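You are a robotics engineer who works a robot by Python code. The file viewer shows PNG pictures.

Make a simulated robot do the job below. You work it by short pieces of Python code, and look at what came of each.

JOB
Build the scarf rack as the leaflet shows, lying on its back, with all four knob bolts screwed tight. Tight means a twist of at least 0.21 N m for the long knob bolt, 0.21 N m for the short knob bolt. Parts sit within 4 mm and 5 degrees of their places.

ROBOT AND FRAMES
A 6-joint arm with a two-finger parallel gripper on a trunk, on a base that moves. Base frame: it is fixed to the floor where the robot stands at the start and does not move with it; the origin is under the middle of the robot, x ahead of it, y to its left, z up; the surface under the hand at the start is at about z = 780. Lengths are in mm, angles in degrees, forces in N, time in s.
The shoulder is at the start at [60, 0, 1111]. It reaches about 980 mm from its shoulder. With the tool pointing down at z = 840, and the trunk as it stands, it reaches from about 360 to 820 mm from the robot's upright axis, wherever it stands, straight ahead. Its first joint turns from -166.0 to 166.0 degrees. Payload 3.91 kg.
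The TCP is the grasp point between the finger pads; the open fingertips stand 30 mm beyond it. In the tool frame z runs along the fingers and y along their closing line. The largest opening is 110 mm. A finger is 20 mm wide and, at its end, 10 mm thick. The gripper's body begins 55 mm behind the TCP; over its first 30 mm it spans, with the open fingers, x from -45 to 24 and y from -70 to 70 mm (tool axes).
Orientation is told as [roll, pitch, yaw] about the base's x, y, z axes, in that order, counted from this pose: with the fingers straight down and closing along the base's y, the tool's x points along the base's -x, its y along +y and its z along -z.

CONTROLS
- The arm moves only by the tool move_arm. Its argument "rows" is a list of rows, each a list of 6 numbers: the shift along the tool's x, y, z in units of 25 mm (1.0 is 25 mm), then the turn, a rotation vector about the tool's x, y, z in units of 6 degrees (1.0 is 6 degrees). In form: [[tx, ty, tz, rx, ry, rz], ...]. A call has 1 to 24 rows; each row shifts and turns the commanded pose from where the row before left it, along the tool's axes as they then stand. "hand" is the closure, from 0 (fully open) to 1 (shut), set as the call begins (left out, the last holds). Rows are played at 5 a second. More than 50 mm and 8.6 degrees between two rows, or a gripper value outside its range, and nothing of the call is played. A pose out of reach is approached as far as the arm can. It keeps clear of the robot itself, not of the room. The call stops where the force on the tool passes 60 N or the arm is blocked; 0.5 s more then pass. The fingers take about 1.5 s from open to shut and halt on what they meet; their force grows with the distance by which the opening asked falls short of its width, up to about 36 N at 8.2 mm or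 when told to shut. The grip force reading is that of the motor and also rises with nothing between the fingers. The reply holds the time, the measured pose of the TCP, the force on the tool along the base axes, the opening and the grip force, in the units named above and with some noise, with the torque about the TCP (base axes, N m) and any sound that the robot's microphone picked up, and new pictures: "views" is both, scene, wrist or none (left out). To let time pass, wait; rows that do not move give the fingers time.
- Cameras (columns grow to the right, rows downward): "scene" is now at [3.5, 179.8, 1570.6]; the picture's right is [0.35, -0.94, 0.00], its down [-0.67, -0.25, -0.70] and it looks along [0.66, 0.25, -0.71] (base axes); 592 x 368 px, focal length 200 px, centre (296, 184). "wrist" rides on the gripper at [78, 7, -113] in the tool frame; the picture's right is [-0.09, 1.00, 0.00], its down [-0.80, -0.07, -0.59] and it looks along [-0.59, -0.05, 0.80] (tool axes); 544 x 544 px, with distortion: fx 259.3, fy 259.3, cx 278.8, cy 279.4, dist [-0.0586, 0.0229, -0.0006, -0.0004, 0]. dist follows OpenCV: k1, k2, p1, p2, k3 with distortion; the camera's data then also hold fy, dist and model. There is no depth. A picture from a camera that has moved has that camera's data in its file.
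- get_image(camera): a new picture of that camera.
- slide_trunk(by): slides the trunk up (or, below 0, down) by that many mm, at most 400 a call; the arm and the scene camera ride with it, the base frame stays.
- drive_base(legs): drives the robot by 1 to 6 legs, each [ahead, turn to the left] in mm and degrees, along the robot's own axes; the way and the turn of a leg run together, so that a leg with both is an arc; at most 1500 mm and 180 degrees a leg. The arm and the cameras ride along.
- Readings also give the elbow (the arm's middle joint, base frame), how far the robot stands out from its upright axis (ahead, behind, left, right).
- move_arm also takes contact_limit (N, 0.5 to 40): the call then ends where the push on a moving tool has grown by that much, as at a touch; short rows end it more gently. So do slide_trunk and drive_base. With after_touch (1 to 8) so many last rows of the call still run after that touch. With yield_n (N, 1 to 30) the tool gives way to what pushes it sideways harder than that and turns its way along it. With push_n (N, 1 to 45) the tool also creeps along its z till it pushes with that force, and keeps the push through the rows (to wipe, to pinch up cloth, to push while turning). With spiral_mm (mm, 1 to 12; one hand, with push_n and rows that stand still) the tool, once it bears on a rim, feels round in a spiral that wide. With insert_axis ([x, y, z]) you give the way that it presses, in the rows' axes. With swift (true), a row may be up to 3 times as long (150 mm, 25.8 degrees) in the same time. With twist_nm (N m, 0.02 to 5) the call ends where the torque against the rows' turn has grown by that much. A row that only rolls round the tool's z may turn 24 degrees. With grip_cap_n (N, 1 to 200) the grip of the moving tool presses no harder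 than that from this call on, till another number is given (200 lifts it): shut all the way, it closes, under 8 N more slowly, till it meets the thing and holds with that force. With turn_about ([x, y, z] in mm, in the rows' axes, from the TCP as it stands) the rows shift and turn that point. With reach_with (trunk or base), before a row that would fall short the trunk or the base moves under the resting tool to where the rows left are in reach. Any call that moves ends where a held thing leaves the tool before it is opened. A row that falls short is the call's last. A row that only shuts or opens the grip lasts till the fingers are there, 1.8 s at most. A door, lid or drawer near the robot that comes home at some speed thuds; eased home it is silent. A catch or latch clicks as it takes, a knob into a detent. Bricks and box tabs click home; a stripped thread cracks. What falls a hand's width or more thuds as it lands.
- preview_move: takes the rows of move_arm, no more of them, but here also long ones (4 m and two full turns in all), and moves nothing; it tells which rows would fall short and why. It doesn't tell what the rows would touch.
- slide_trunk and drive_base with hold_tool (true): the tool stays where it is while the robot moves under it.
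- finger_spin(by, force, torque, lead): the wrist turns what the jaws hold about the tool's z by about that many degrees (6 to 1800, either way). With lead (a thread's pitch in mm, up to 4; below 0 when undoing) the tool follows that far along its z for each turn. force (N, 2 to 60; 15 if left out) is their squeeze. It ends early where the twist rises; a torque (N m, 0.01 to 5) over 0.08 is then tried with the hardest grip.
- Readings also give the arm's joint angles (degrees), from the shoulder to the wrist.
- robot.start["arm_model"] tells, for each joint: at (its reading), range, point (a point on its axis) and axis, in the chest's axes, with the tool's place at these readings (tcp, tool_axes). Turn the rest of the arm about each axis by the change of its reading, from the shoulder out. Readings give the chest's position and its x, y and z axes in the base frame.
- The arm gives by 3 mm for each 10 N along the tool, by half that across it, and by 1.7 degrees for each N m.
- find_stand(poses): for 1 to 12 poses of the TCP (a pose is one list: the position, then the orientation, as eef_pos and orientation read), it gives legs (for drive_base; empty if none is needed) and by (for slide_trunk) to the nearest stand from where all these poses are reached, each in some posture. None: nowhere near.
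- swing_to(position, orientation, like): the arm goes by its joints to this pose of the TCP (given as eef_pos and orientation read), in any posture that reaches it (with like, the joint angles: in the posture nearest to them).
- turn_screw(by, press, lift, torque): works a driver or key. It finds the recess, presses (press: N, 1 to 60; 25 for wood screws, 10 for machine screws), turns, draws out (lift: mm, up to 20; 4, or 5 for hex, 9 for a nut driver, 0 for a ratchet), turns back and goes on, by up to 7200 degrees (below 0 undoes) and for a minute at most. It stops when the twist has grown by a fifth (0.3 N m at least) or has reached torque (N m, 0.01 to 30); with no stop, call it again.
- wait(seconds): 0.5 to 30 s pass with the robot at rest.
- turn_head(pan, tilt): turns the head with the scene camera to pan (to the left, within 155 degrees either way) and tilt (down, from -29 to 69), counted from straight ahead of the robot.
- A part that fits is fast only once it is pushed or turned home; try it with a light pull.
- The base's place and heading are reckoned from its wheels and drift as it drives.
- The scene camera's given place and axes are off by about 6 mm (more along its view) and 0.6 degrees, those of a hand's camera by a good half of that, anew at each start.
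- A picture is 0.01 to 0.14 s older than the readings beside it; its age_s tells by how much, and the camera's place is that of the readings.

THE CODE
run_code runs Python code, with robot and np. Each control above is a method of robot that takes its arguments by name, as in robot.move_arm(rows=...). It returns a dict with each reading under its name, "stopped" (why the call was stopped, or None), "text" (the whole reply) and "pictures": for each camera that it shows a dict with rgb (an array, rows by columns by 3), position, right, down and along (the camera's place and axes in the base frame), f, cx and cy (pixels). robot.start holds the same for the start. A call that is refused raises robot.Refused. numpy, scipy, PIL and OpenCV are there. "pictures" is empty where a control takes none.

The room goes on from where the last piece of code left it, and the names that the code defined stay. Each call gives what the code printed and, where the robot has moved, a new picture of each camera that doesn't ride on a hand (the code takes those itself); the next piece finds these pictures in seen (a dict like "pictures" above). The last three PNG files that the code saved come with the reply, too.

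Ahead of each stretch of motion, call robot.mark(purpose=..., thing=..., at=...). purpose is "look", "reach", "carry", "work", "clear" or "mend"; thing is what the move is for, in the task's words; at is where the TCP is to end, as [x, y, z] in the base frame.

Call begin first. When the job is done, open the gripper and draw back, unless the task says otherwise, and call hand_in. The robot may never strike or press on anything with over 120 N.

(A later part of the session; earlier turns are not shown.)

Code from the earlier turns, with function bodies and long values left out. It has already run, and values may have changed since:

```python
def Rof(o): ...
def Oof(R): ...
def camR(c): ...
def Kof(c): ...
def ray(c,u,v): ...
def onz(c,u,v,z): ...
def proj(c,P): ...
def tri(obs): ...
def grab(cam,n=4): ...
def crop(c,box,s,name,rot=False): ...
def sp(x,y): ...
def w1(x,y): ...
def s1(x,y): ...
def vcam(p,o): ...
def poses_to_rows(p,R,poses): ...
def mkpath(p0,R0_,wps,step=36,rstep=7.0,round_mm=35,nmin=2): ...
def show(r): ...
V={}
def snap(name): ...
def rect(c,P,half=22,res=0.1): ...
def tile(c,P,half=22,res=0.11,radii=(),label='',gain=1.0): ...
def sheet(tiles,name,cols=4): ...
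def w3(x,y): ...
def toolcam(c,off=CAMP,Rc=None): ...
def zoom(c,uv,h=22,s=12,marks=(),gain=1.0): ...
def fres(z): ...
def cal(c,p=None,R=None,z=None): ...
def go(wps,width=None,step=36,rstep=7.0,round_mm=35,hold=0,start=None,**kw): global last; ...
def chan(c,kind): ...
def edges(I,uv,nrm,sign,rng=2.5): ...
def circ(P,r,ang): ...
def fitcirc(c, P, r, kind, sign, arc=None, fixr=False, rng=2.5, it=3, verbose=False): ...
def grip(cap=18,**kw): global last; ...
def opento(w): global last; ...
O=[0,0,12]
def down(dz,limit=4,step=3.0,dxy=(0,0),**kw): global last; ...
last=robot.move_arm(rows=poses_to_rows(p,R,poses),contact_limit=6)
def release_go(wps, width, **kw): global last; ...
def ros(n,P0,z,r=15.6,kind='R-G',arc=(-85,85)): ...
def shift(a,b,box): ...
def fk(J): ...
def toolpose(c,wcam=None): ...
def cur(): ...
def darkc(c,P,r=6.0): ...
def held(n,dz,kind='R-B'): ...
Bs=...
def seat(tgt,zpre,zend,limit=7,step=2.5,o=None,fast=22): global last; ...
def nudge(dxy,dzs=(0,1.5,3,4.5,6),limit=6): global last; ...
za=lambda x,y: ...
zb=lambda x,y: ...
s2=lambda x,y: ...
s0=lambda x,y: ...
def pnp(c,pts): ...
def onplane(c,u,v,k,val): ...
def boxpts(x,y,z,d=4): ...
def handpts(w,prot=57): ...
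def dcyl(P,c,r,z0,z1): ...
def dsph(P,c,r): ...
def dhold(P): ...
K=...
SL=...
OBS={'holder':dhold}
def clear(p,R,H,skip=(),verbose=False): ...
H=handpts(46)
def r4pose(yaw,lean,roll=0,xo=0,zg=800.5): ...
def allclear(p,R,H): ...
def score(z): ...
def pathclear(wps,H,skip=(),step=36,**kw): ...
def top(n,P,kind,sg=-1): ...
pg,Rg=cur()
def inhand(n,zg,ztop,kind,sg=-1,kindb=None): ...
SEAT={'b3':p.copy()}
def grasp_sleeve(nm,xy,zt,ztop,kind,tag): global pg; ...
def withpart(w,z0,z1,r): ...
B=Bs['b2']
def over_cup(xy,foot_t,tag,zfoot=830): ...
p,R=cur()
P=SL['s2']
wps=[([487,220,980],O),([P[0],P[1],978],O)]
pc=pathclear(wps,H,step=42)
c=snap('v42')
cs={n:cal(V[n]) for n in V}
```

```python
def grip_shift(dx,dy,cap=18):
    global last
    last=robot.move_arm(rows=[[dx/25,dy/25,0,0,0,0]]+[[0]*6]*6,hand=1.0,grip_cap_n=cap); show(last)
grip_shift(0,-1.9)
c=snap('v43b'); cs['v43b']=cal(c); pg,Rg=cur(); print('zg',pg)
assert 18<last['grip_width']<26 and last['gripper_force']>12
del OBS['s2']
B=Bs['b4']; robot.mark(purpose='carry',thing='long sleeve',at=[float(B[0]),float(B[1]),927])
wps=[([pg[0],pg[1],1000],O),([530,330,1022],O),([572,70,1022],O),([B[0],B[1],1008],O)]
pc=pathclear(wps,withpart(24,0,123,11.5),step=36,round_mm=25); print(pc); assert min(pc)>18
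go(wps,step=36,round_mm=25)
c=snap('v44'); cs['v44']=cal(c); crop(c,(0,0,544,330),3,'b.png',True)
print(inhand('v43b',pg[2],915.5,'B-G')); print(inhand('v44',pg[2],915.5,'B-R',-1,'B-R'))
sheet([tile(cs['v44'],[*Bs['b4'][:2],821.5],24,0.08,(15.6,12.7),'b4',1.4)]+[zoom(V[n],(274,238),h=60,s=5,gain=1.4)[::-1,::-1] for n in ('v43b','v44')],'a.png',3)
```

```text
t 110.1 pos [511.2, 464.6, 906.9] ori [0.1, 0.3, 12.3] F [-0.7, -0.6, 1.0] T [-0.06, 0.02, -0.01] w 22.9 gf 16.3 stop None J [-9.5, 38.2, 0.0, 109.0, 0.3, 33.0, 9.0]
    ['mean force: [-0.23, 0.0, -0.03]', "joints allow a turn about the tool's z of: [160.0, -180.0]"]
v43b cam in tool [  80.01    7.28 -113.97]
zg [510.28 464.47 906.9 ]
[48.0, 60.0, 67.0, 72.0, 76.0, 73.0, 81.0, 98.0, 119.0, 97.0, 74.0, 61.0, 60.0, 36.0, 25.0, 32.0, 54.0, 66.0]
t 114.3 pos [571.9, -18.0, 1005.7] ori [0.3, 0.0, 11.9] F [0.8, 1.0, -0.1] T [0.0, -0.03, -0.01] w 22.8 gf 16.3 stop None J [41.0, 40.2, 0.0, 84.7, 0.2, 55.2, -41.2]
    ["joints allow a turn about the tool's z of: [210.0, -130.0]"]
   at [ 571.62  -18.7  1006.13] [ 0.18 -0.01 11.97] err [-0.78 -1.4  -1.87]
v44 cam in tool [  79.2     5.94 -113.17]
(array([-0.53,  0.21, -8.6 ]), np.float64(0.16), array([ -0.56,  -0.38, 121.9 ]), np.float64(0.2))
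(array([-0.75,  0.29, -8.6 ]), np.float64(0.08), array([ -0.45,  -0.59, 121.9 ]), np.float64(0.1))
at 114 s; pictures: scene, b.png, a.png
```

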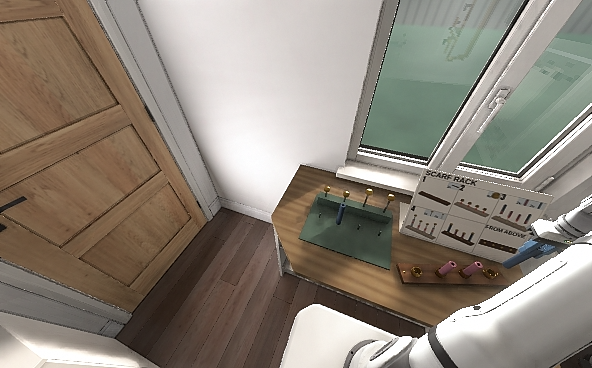

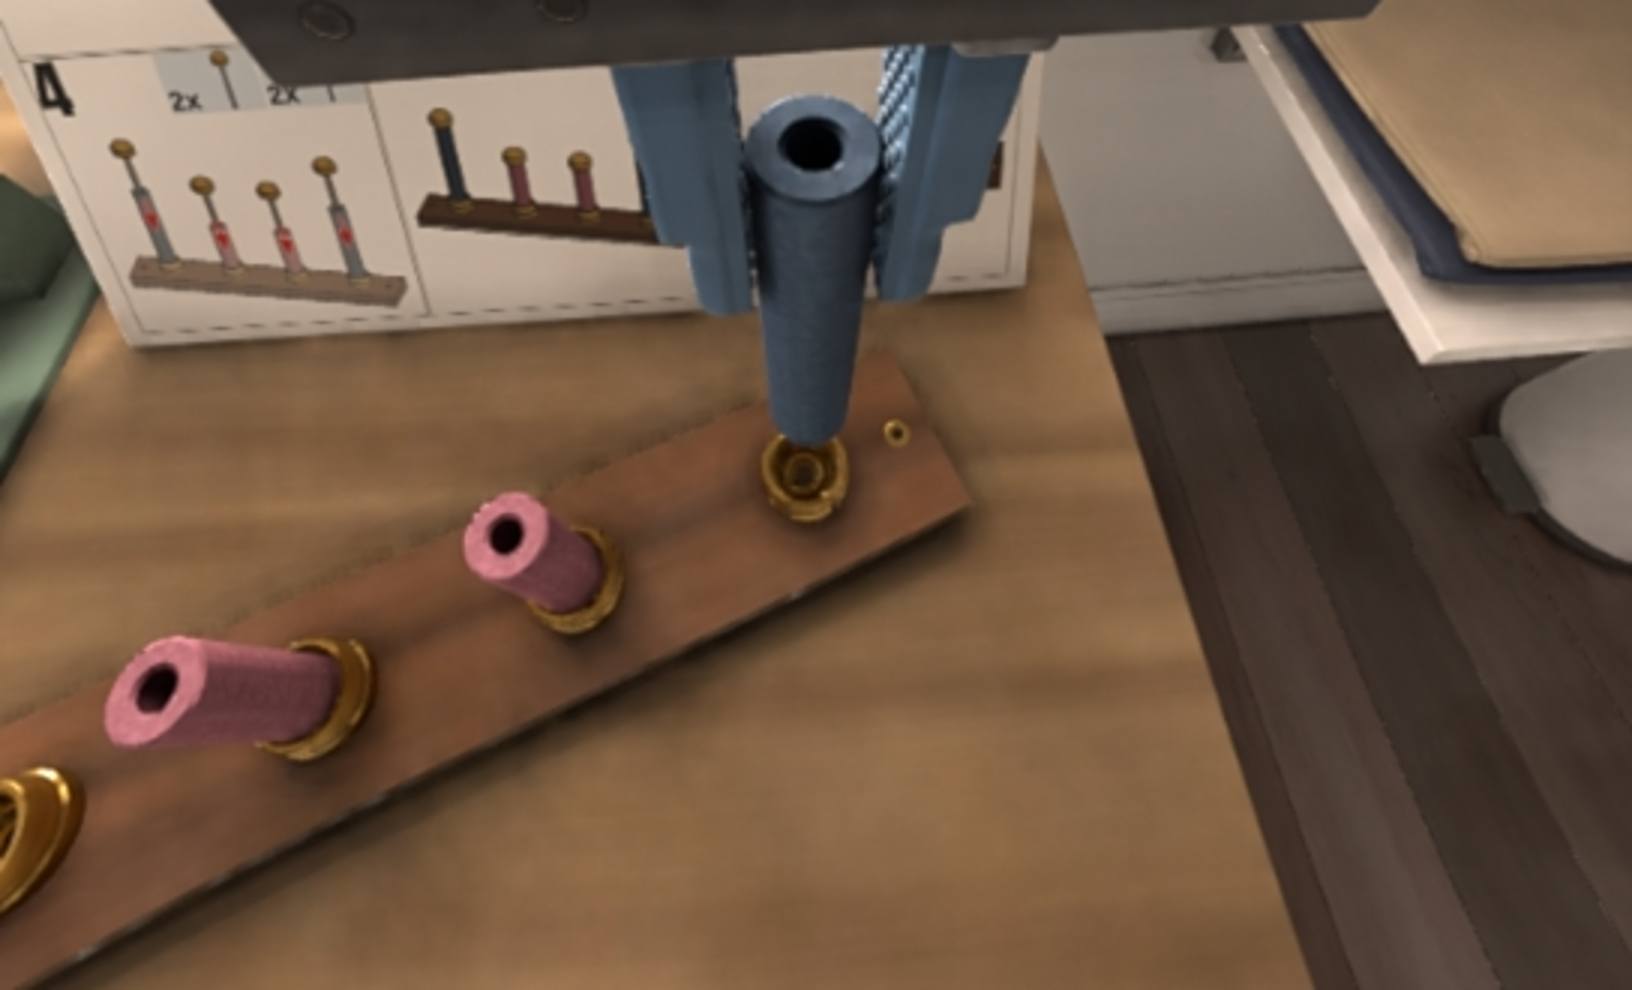

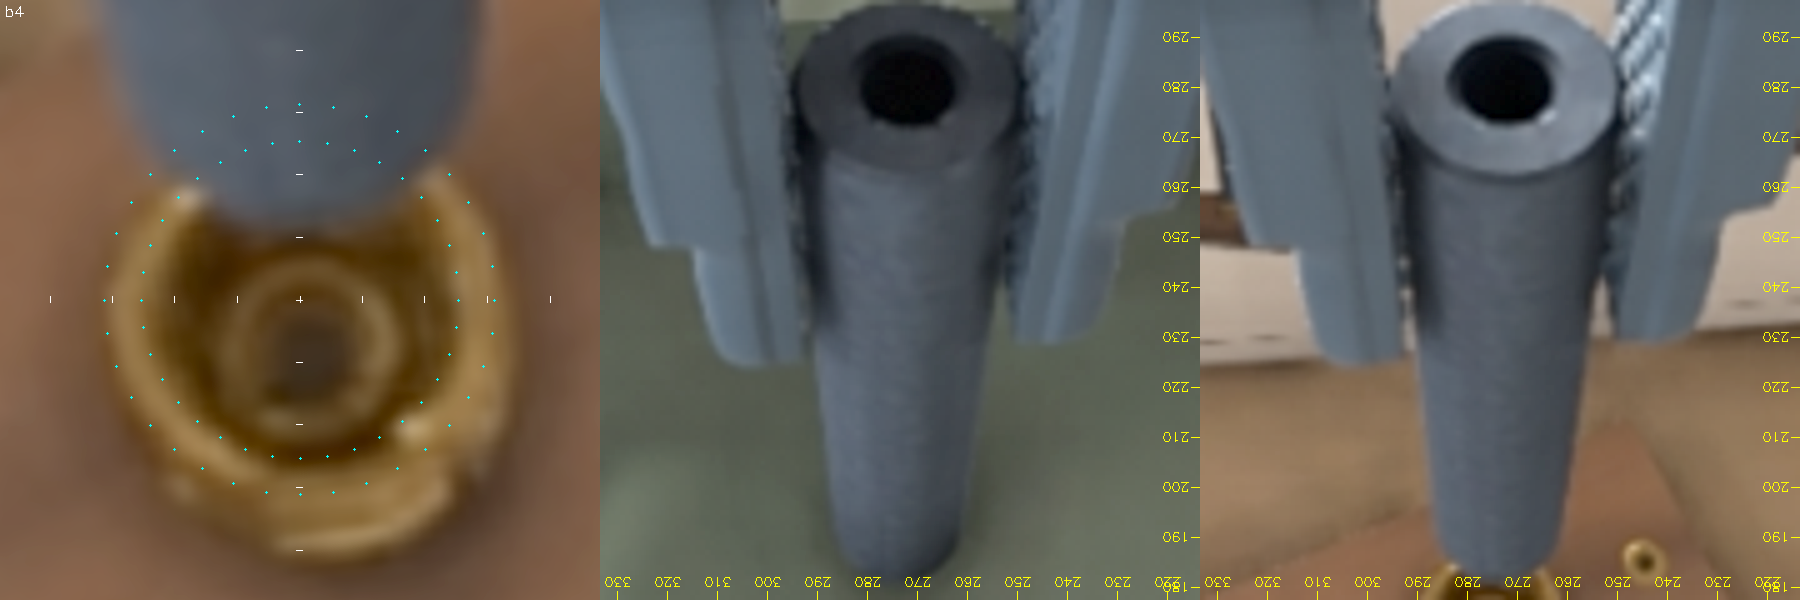

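```python
over_cup((572.1,-17.7),np.array([-0.5,-0.5,121.9]),'v45')
```

```text
t 115.4 pos [571.6, -16.8, 954.2] ori [-0.2, 0.0, 12.0] F [-0.1, -0.1, -0.6] T [0.01, 0.01, 0.01] w 22.8 gf 17.0 stop None J [40.7, 44.1, 0.0, 86.9, -0.1, 48.8, -40.7]
    ["joints allow a turn about the tool's z of: [210.0, -130.0]"]
   at [571.16 -16.28 953.44] [-0.2  -0.1  11.93] err [-0.34  1.04  1.54]
v45 cam in tool [  79.84    7.79 -112.63]
foot [572.06 -17.03 831.54]
at 115 s; pictures: scene, a.png
```

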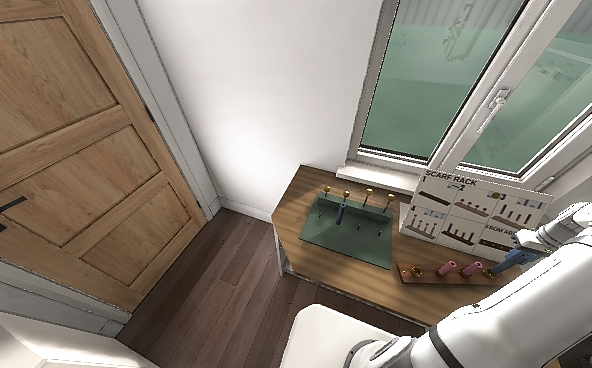

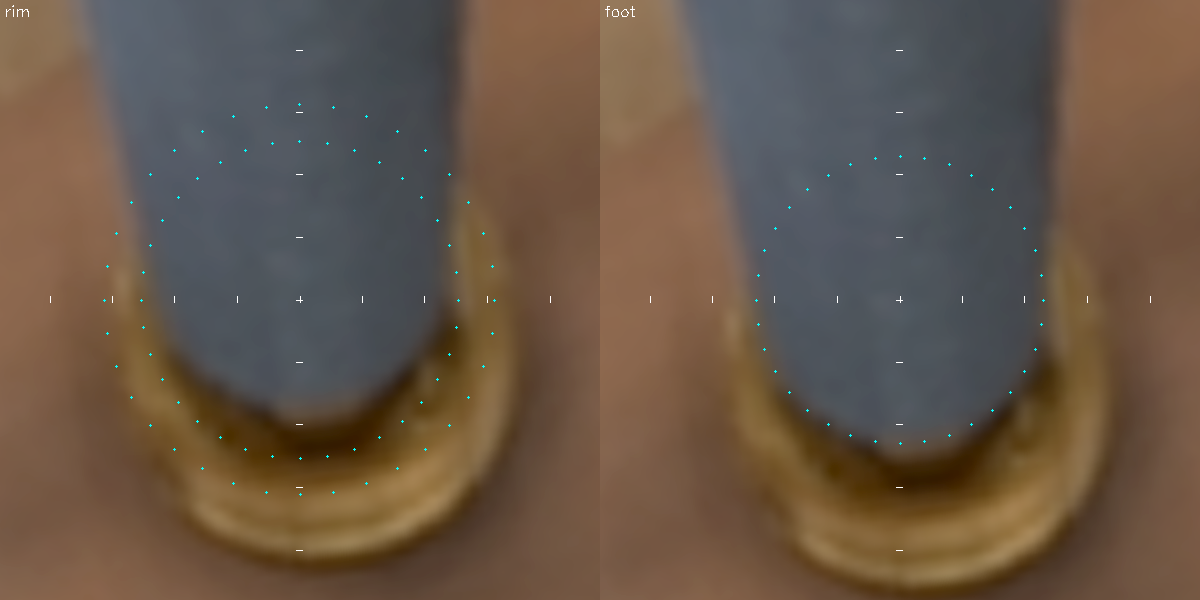

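```python
down(32,5,3,dxy=(-0.7,-0.7))
c=snap('v46'); p,R=cur(); print('rise over grasp',p[2]-pg[2])
sheet([zoom(V[n],(274,238),h=62,s=5,gain=1.4)[::-1,::-1] for n in ('v45','v46')],'c.png',2)
assert 17.5<p[2]-pg[2]<21.9
SEAT['b4']=p.copy()
OBS['b4']=(lambda P,k=Bs['b4']:dcyl(P,k,11.7,800,936))
robot.mark(purpose='clear',thing='long sleeve',at=[float(p[0]),float(p[1]),995])
release_go([([p[0],p[1],995],O)],46,step=28)
c=snap('v47'); crop(c,(0,0,544,330),3,'a.png',True)
P=SL['s1']; robot.mark(purpose='reach',thing='long sleeve',at=[float(P[0]),float(P[1]),908])
wps=[([550,80,1003],O),([492,553,982],O)]
pc=pathclear(wps,H,step=42); print(pc); assert min(pc)>18
go(wps,step=42)
c=snap('v48'); crop(c,(0,0,544,330),3,'b.png',True)
cs={n:cal(V[n]) for n in V}
print(top('v48',[492,553,915.5],'B-G'),fitcirc(cs['v48'],[492,553,785],11.5,'B-G',-1,(100,260),rng=3))
```

```text
t 118.0 pos [572.3, -18.1, 927.3] ori [0.0, -0.5, 11.9] F [0.5, -0.9, 1.8] T [0.01, -0.05, -0.04] w 22.8 gf 16.8 stop stopped in row 11: the force on the tool changed by as much as was asked; the commanded pose now lies on the row's line, as far along as the tool got J [41.0, 46.4, 0.0, 87.3, 0.4, 45.9, -41.3]
    ["joints allow a turn about the tool's z of: [210.0, -130.0]", "stopped in row 11: the force on the tool changed by as much as was asked; the commanded pose now lies on the row's line, as far along as the tool got"]
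   at [571.13 -17.74 926.69] [-0.07 -0.45 11.94]
v46 cam in tool [  79.93    8.36 -112.8 ]
rise over grasp 19.790390664584265
t 119.9 pos [572.3, -17.8, 996.4] ori [0.0, 0.4, 12.0] F [0.0, 0.3, 0.0] T [-0.01, 0.03, -0.02] w 46.1 gf 0.1 stop None J [40.8, 40.9, 0.0, 85.3, -0.3, 54.1, -40.7]
    ["joints allow a turn about the tool's z of: [210.0, -130.0]"]
   at [571.15 -17.42 995.73] [ 0.05  0.43 11.98] err [0.02 0.32 0.73]
v47 cam in tool [  79.38    7.81 -111.95]
[31.0, 36.0, 65.0, 86.0, 93.0, 95.0, 110.0, 106.0, 91.0, 89.0, 83.0, 73.0, 47.0, 42.0, 43.0]
t 123.5 pos [491.6, 552.3, 980.0] ori [-0.3, -0.2, 12.0] F [-0.3, 0.2, -0.2] T [0.01, 0.03, -0.03] w 46.1 gf 0.2 stop None J [-19.3, 32.6, 0.0, 103.9, -0.6, 43.4, 19.7]
    ["joints allow a turn about the tool's z of: [150.0, -190.0]"]
   at [491.25 551.75 980.19] [-0.31 -0.21 11.9 ] err [-0.75 -1.25 -1.81]
v48 cam in tool [  78.66    6.5  -113.31]
(array([492.5 , 552.48, 915.5 ]), np.float64(11.66), np.float64(0.17)) (array([492.13, 552.13, 785.  ]), np.float64(11.272808282151846), np.float64(0.17986508066298856), np.float64(1.0))
at 123 s; pictures: scene, c.png, a.png, b.png
```

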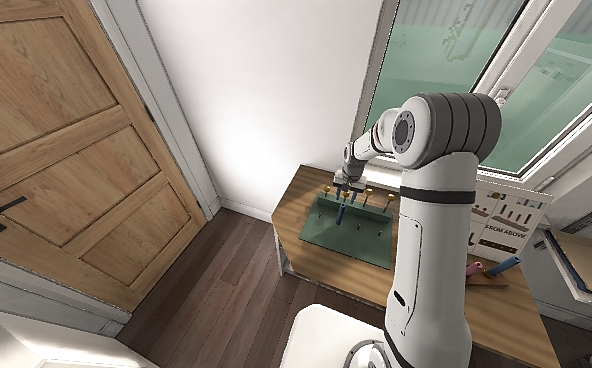

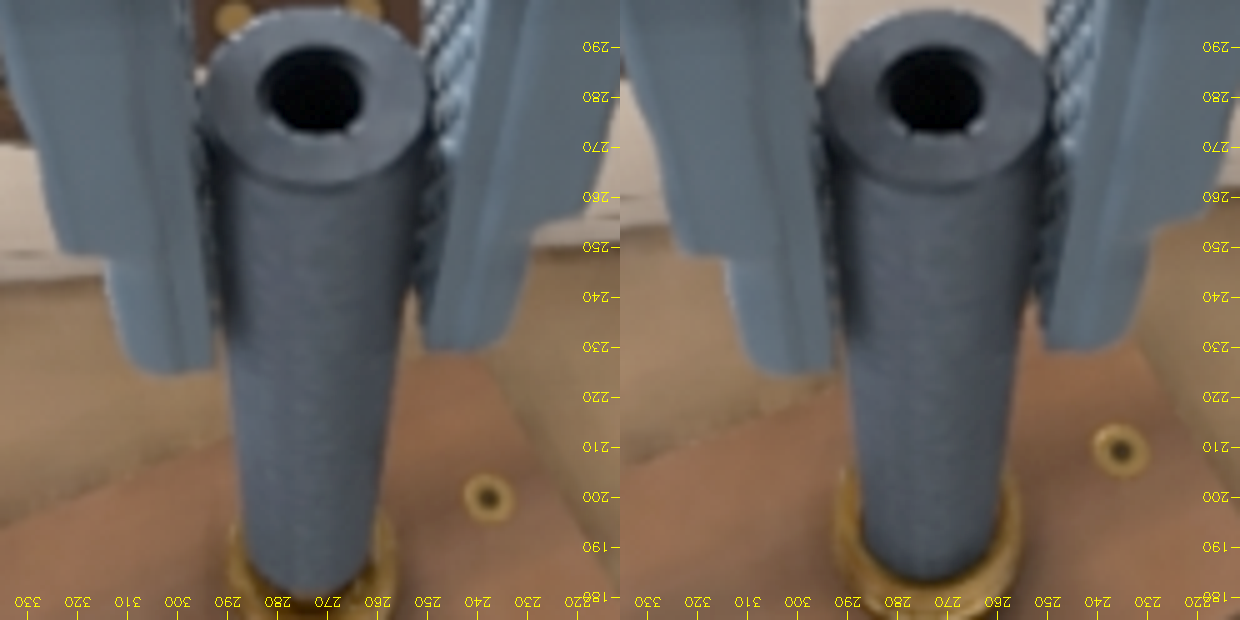

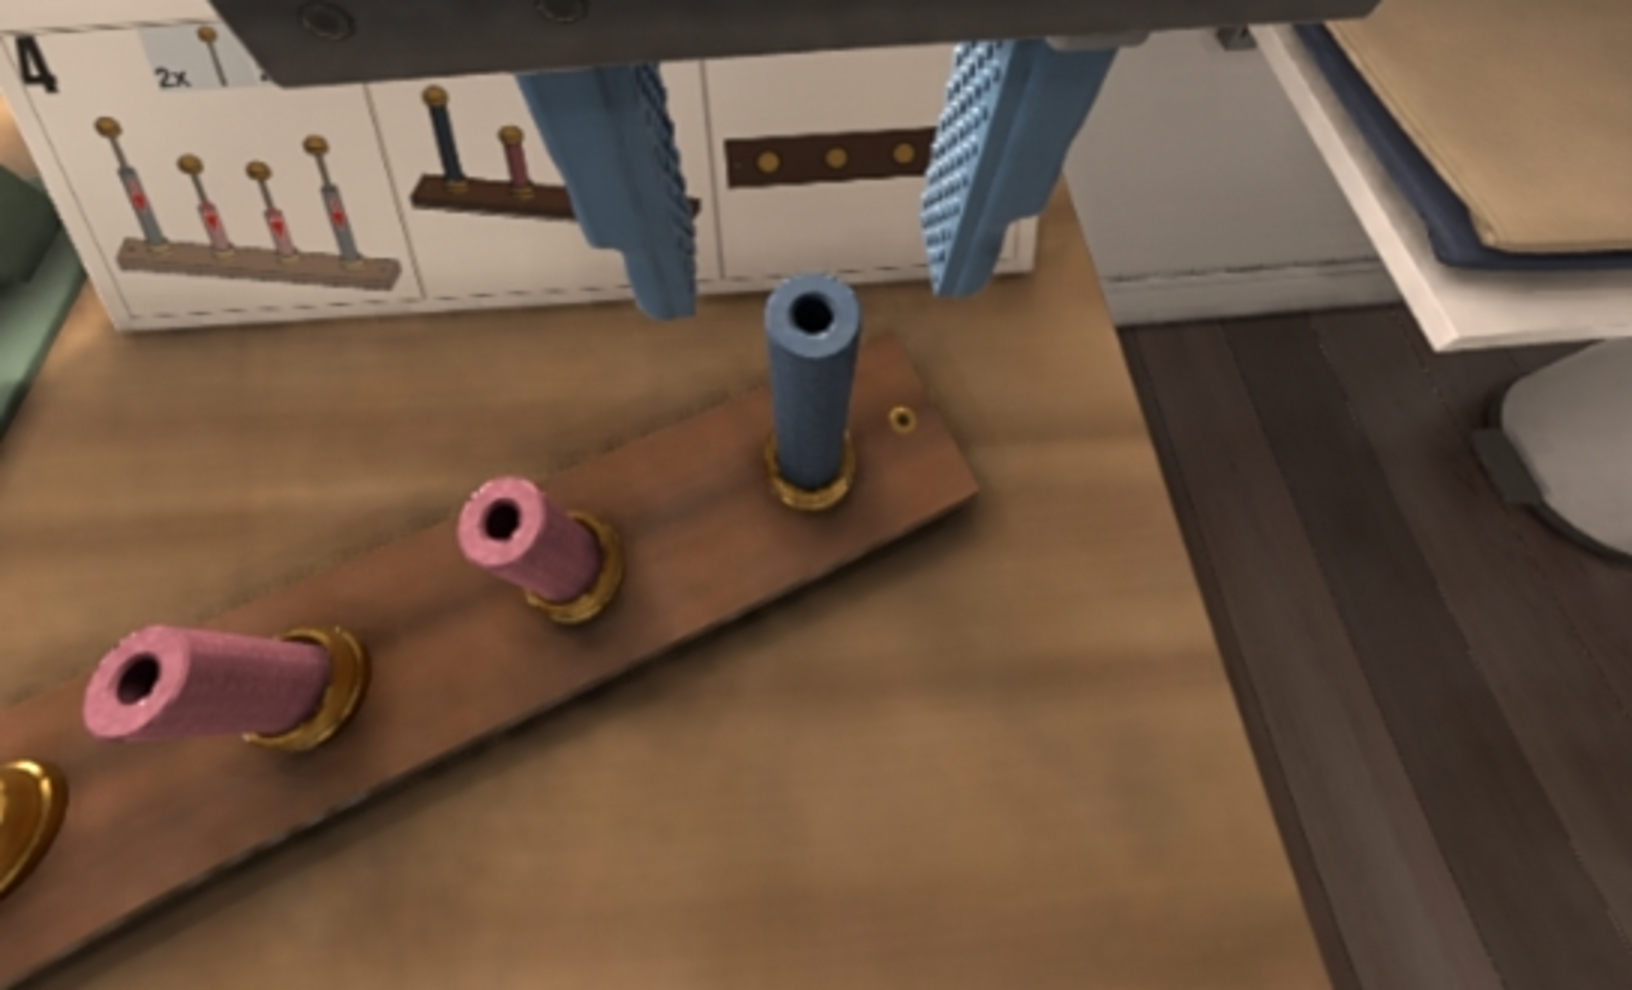

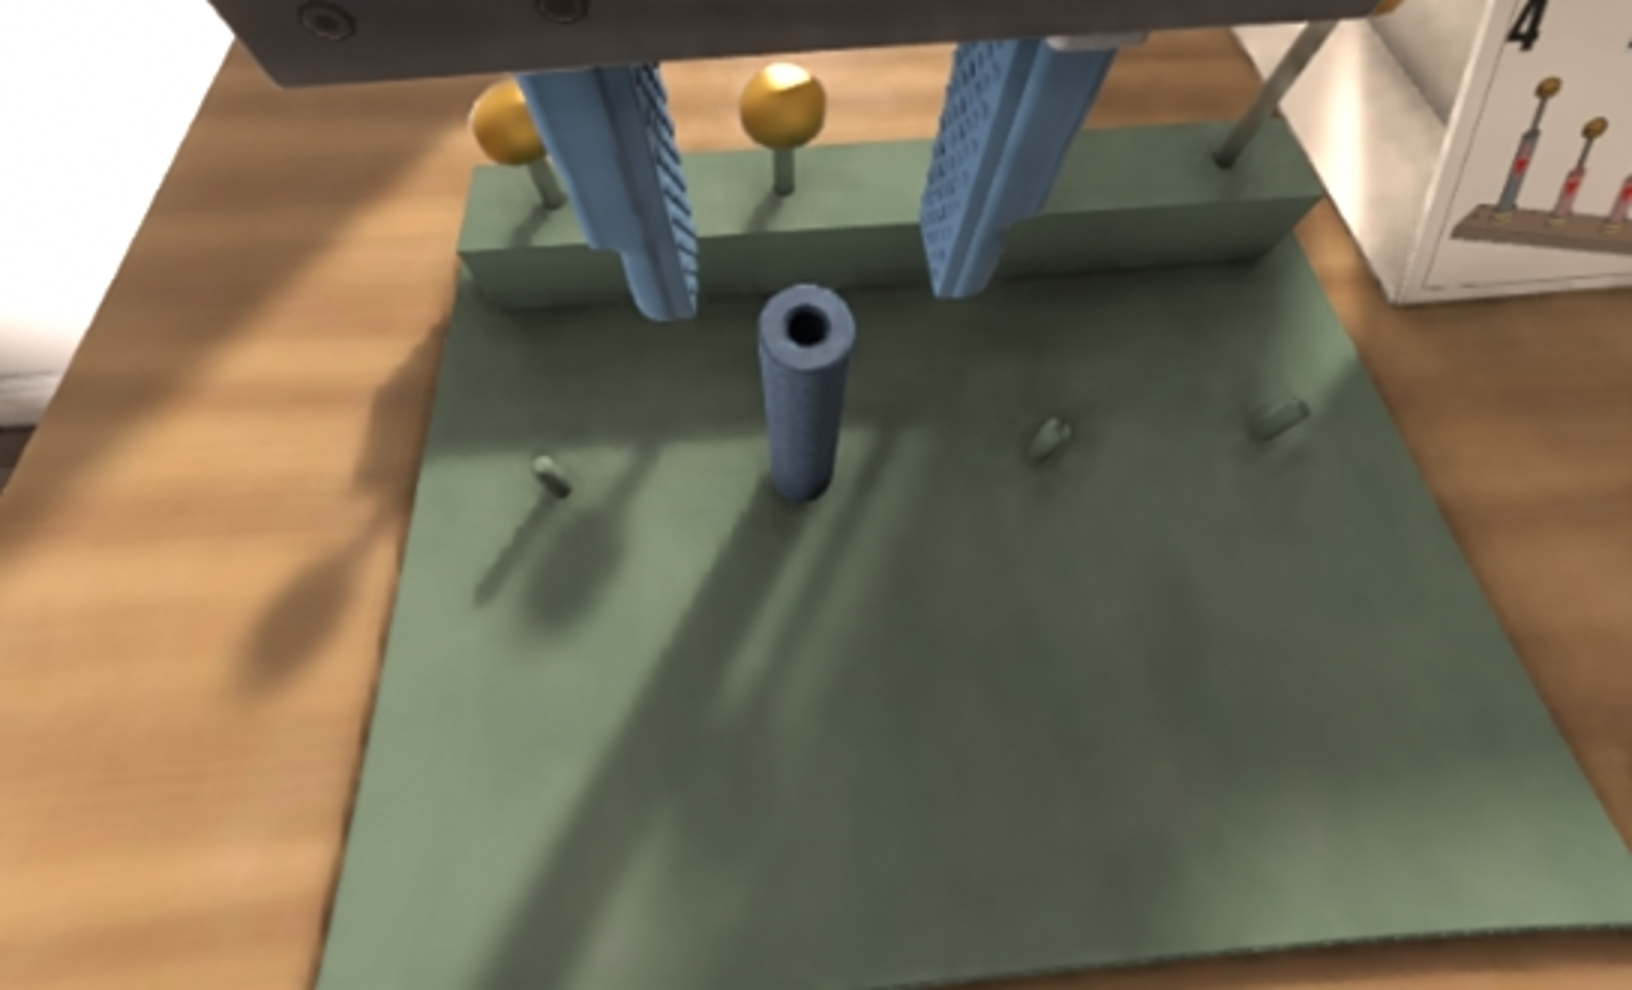

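```python
go([([492.2,552.2,908],O)],step=20)
c=snap('v49a'); cs['v49a']=cal(c); p,R=cur()
Q=fitcirc(cs['v49a'],[492.2,552.2,785],11.5,'B-G',-1,(100,260),rng=3); off=R.T@(Q[0]+[0,0,100]-p); print('axis in tool',off,Q)
assert abs(off[1])<4 and abs(off[0])<4
if abs(off[1])>1.0: grip_shift(0,off[1]*0.85)
else: grip(18)
c=snap('v49b'); cs['v49b']=cal(c); pg,Rg=cur(); print('zg',pg)
assert 18<last['grip_width']<26 and last['gripper_force']>12
del OBS['s1']
B=Bs['b1']; robot.mark(purpose='carry',thing='long sleeve',at=[float(B[0]),float(B[1]),927])
wps=[([pg[0],pg[1],995],O),([B[0],B[1],1008],O)]
pc=pathclear(wps,withpart(24,0,123,11.5),step=36,round_mm=25); print(pc); assert min(pc)>18
go(wps,step=36,round_mm=25)
c=snap('v50'); cs['v50']=cal(c); crop(c,(0,0,544,330),3,'b.png',True)
print(inhand('v49b',pg[2],915.5,'B-G')); print(inhand('v50',pg[2],915.5,'B-R',-1,'B-R'))
sheet([tile(cs['v50'],[*Bs['b1'][:2],821.5],24,0.08,(15.6,12.7),'b1',1.4)]+[zoom(V[n],(274,238),h=60,s=5,gain=1.4)[::-1,::-1] for n in ('v49b','v50')],'a.png',3)
```

```text
t 124.9 pos [492.0, 554.9, 909.8] ori [0.2, 0.0, 11.9] F [-0.8, -0.4, 0.7] T [0.03, -0.02, 0.03] w 46.1 gf 0.1 stop None J [-19.3, 40.0, 0.0, 104.5, 0.3, 35.4, 18.9]
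    ["joints allow a turn about the tool's z of: [150.0, -190.0]"]
   at [491.68 554.78 909.35] [ 0.2  -0.   12.02] err [-0.52  2.58  1.35]
v49a cam in tool [  79.04    7.45 -113.17]
axis in tool [ 0.01 -1.64 24.35] (array([491.99, 553.25, 785.  ]), np.float64(11.46841308950098), np.float64(0.10419143625732467), np.float64(1.0))
t 126.5 pos [493.3, 553.5, 908.7] ori [0.2, 0.0, 12.0] F [-0.2, -0.4, -0.3] T [0.0, 0.0, -0.03] w 22.9 gf 17.3 stop None J [-19.1, 39.9, 0.0, 104.7, 0.3, 35.3, 18.7]
    ['mean force: [0.05, -0.1, -0.26]', "joints allow a turn about the tool's z of: [150.0, -190.0]"]
v49b cam in tool [  79.77    6.51 -112.98]
zg [492.23 552.72 908.76]
[58.0, 64.0, 70.0, 87.0, 96.0, 108.0, 125.0, 135.0, 150.0, 143.0, 110.0, 79.0, 67.0]
t 129.7 pos [435.2, 211.8, 1007.1] ori [0.2, 0.0, 12.0] F [0.0, 0.0, -0.5] T [-0.03, 0.02, 0.02] w 22.9 gf 16.8 stop None J [21.6, 16.5, 0.0, 126.2, 0.2, 37.4, -21.8]
    ["joints allow a turn about the tool's z of: [190.0, -150.0]"]
   at [ 434.78  211.51 1007.37] [ 0.19  0.07 11.96] err [ 0.98 -2.09 -0.63]
v50 cam in tool [  79.22    8.14 -113.47]
(array([-0.17,  0.08, -6.74]), np.float64(0.19), array([  0.48,  -0.41, 123.76]), np.float64(0.14))
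(array([-0.43,  0.17, -6.74]), np.float64(0.17), array([  0.37,  -0.55, 123.76]), np.float64(0.06))
at 130 s; pictures: scene, b.png, a.png
```

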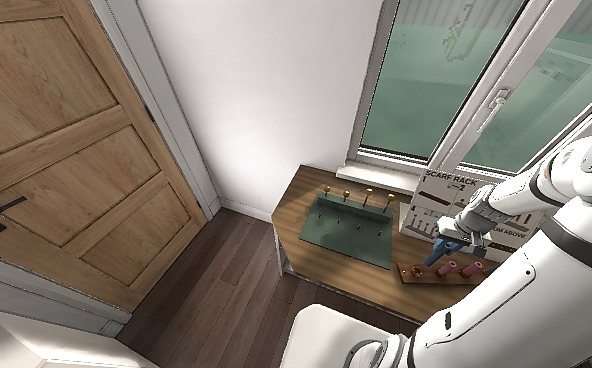

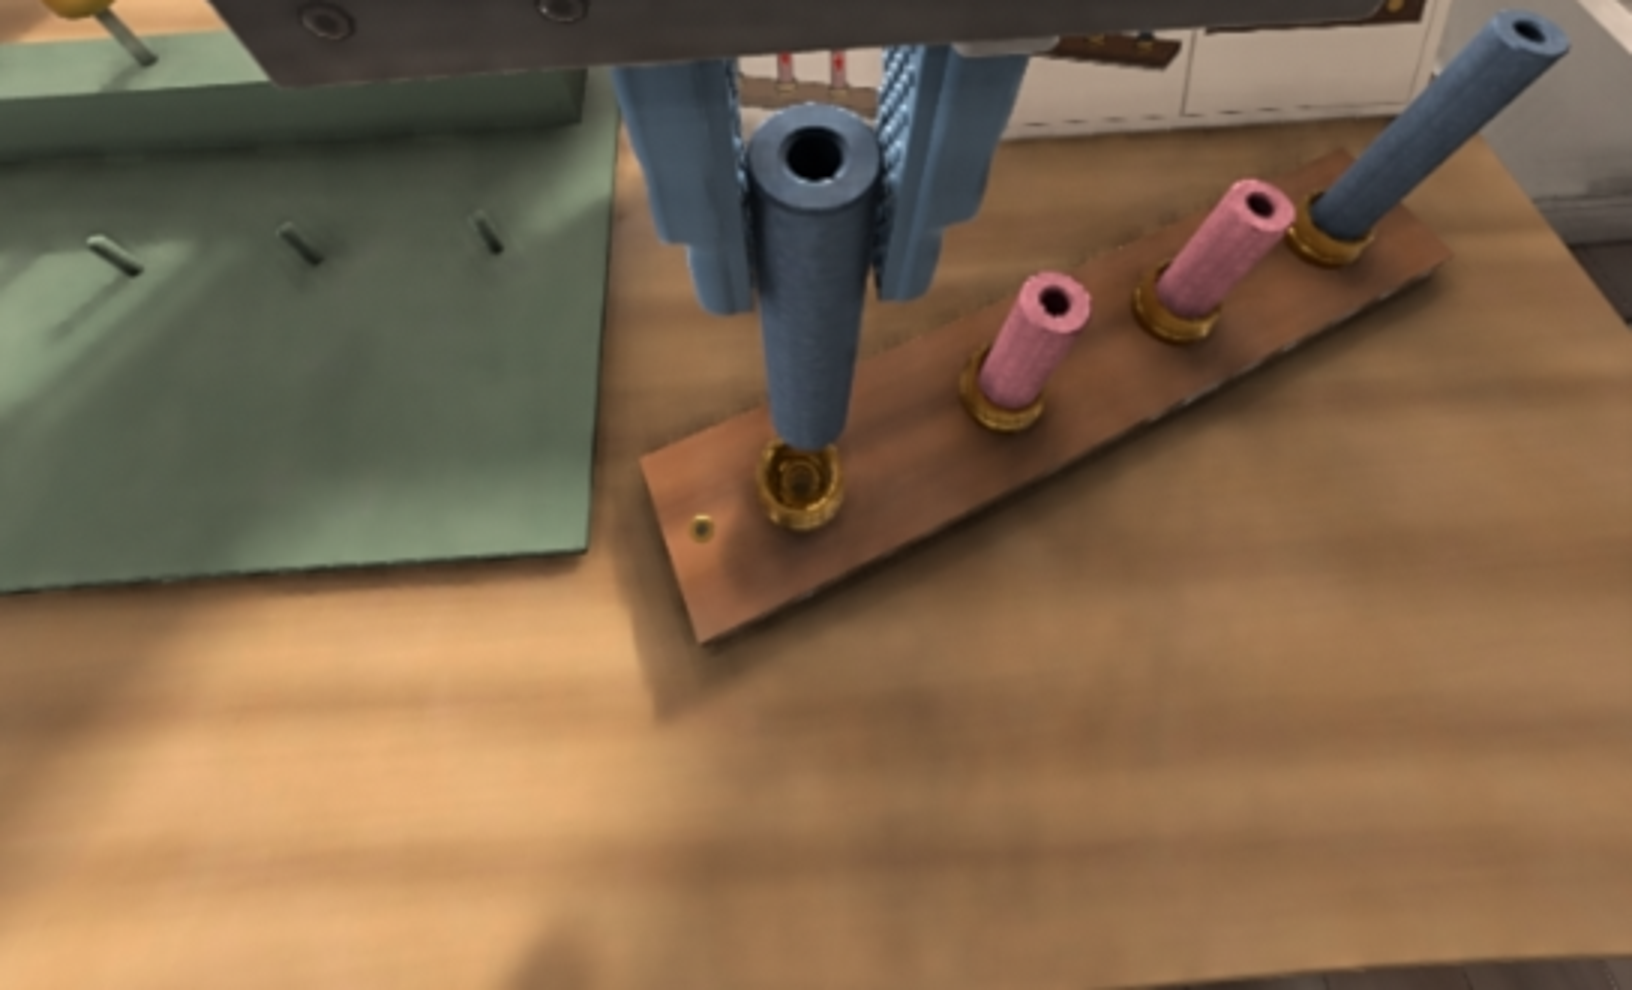

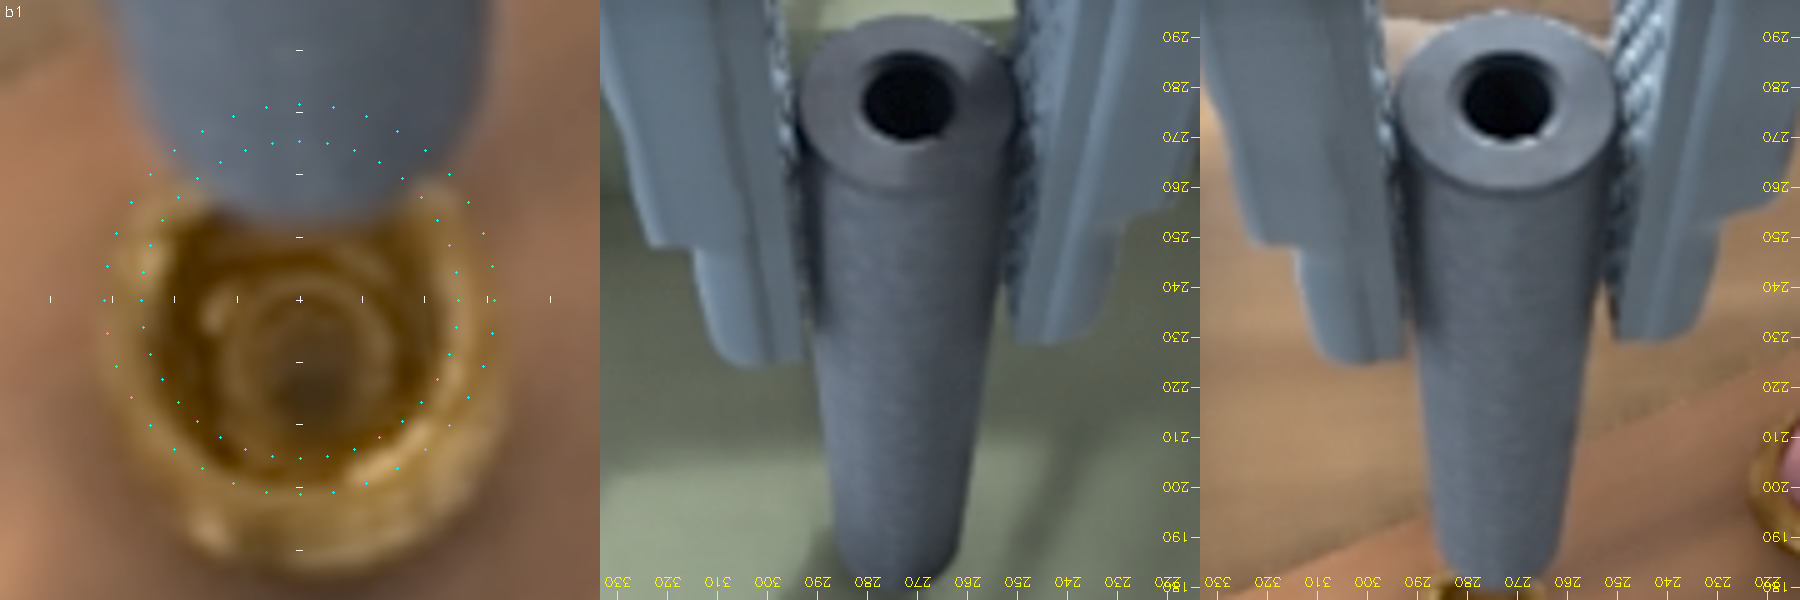

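```python
over_cup((432.6,213.4),np.array([0.4,-0.5,123.8]),'v51')
```

```text
t 130.9 pos [432.6, 214.3, 954.2] ori [-0.3, -0.1, 12.0] F [-0.3, 0.3, -0.2] T [0.01, 0.01, 0.02] w 22.9 gf 16.9 stop None J [21.0, 22.7, 0.0, 128.7, -0.5, 28.4, -20.7]
    ["joints allow a turn about the tool's z of: [190.0, -150.0]"]
   at [432.15 214.39 953.84] [-0.27 -0.04 11.97] err [-0.73  0.42  0.04]
v51 cam in tool [  78.51    7.65 -112.58]
foot [432.08 213.27 830.04]
at 131 s; pictures: scene, a.png
```

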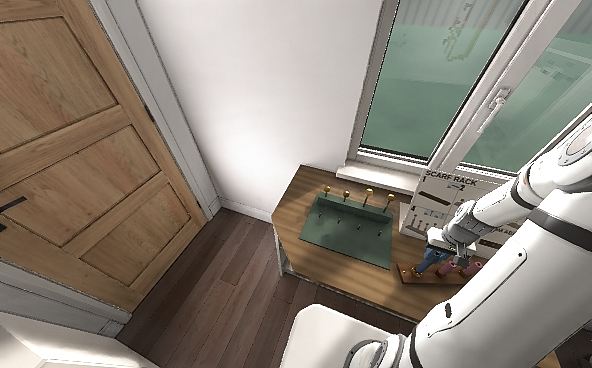

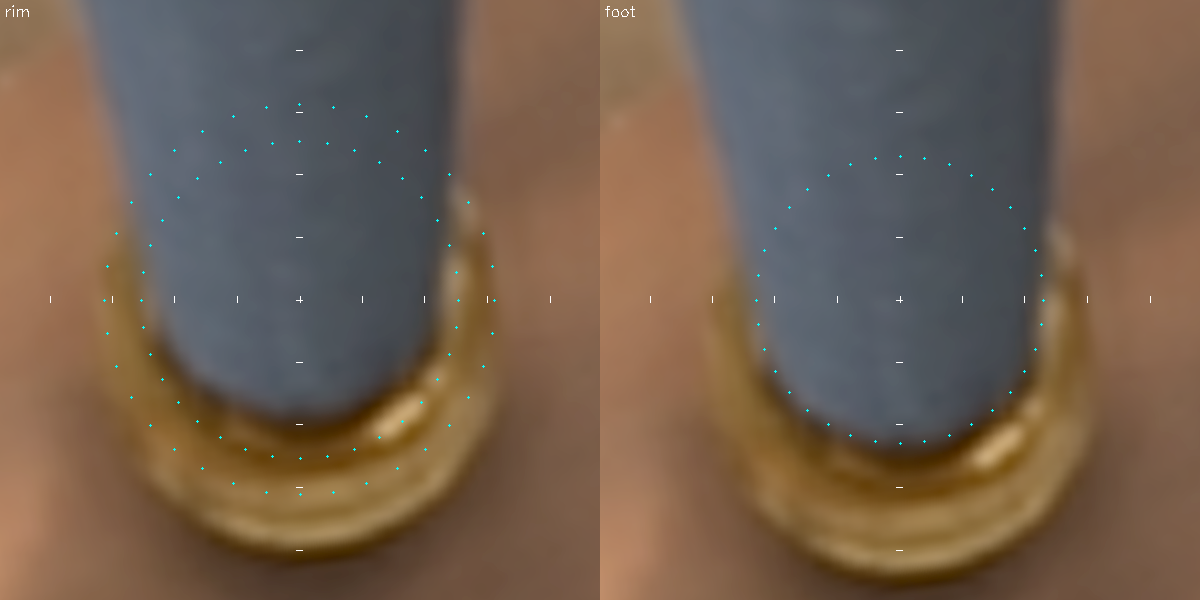

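```python
down(31,5,3,dxy=(0.2,0.5))
c=snap('v52'); p,R=cur(); print('rise over grasp',p[2]-pg[2])
sheet([zoom(V[n],(274,238),h=62,s=5,gain=1.4)[::-1,::-1] for n in ('v51','v52')],'c.png',2)
assert 17.5<p[2]-pg[2]<21.9
SEAT['b1']=p.copy()
OBS['b1']=(lambda P,k=Bs['b1']:dcyl(P,k,11.7,800,936))
robot.mark(purpose='clear',thing='long sleeve',at=[float(p[0]),float(p[1]),995])
release_go([([p[0],p[1],995],O)],52,step=28)
c=snap('v53'); crop(c,(0,0,544,330),3,'a.png',True)
P=K['k2']; robot.mark(purpose='reach',thing='short knob bolt',at=[float(P[0]),float(P[1]),902])
H=handpts(52)
wps=[([470,330,1005],O),([545,560,985],O),([P[0],P[1],960],O)]
pc=pathclear(wps,H,step=42); print(pc); assert min(pc)>18
go(wps,step=42)
c=snap('v54'); crop(c,(0,0,544,330),3,'b.png',True)
cs={n:cal(V[n]) for n in V}
```

```text
t 133.8 pos [435.8, 215.1, 928.7] ori [-0.3, -0.2, 12.0] F [0.0, -0.7, 1.9] T [0.01, -0.02, 0.0] w 22.9 gf 17.1 stop stopped in row 11: the force on the tool changed by as much as was asked; the commanded pose now lies on the row's line, as far along as the tool got J [20.8, 26.3, 0.0, 128.8, -0.5, 24.7, -20.4]
    ["joints allow a turn about the tool's z of: [190.0, -150.0]", "stopped in row 11: the force on the tool changed by as much as was asked; the commanded pose now lies on the row's line, as far along as the tool got"]
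   at [434.36 215.52 928.41] [-0.27 -0.13 11.92]
v52 cam in tool [  79.77    8.48 -112.83]
rise over grasp 19.64715432680316
t 135.8 pos [434.0, 215.2, 995.0] ori [0.1, 0.0, 12.5] F [0.8, 0.6, -0.7] T [0.0, 0.02, -0.03] w 52.5 gf 0.0 stop None J [21.1, 17.6, 0.0, 127.2, 0.3, 35.3, -21.9]
    ["joints allow a turn about the tool's z of: [190.0, -150.0]"]
   at [433.09 215.2  995.71] [ 0.19 -0.02 12.43] err [-1.27 -0.32  0.71]
v53 cam in tool [  79.25    7.73 -114.99]
[31.0, 37.0, 65.0, 103.0, 109.0, 88.0, 69.0, 46.0, 37.0, 35.0, 32.0]
t 138.4 pos [589.1, 573.8, 956.4] ori [-0.3, 0.1, 11.9] F [-0.3, -0.8, -0.7] T [0.01, -0.02, -0.03] w 52.5 gf 0.1 stop None J [-16.3, 45.7, 0.0, 82.9, -0.2, 51.6, 16.3]
    ["joints allow a turn about the tool's z of: [150.0, -180.0]"]
   at [588.39 573.3  956.62] [-0.18  0.16 11.95] err [ 2.89  1.3  -3.38]
v54 cam in tool [  78.63    6.43 -112.9 ]
at 138 s; pictures: scene, c.png, a.png, b.png
```

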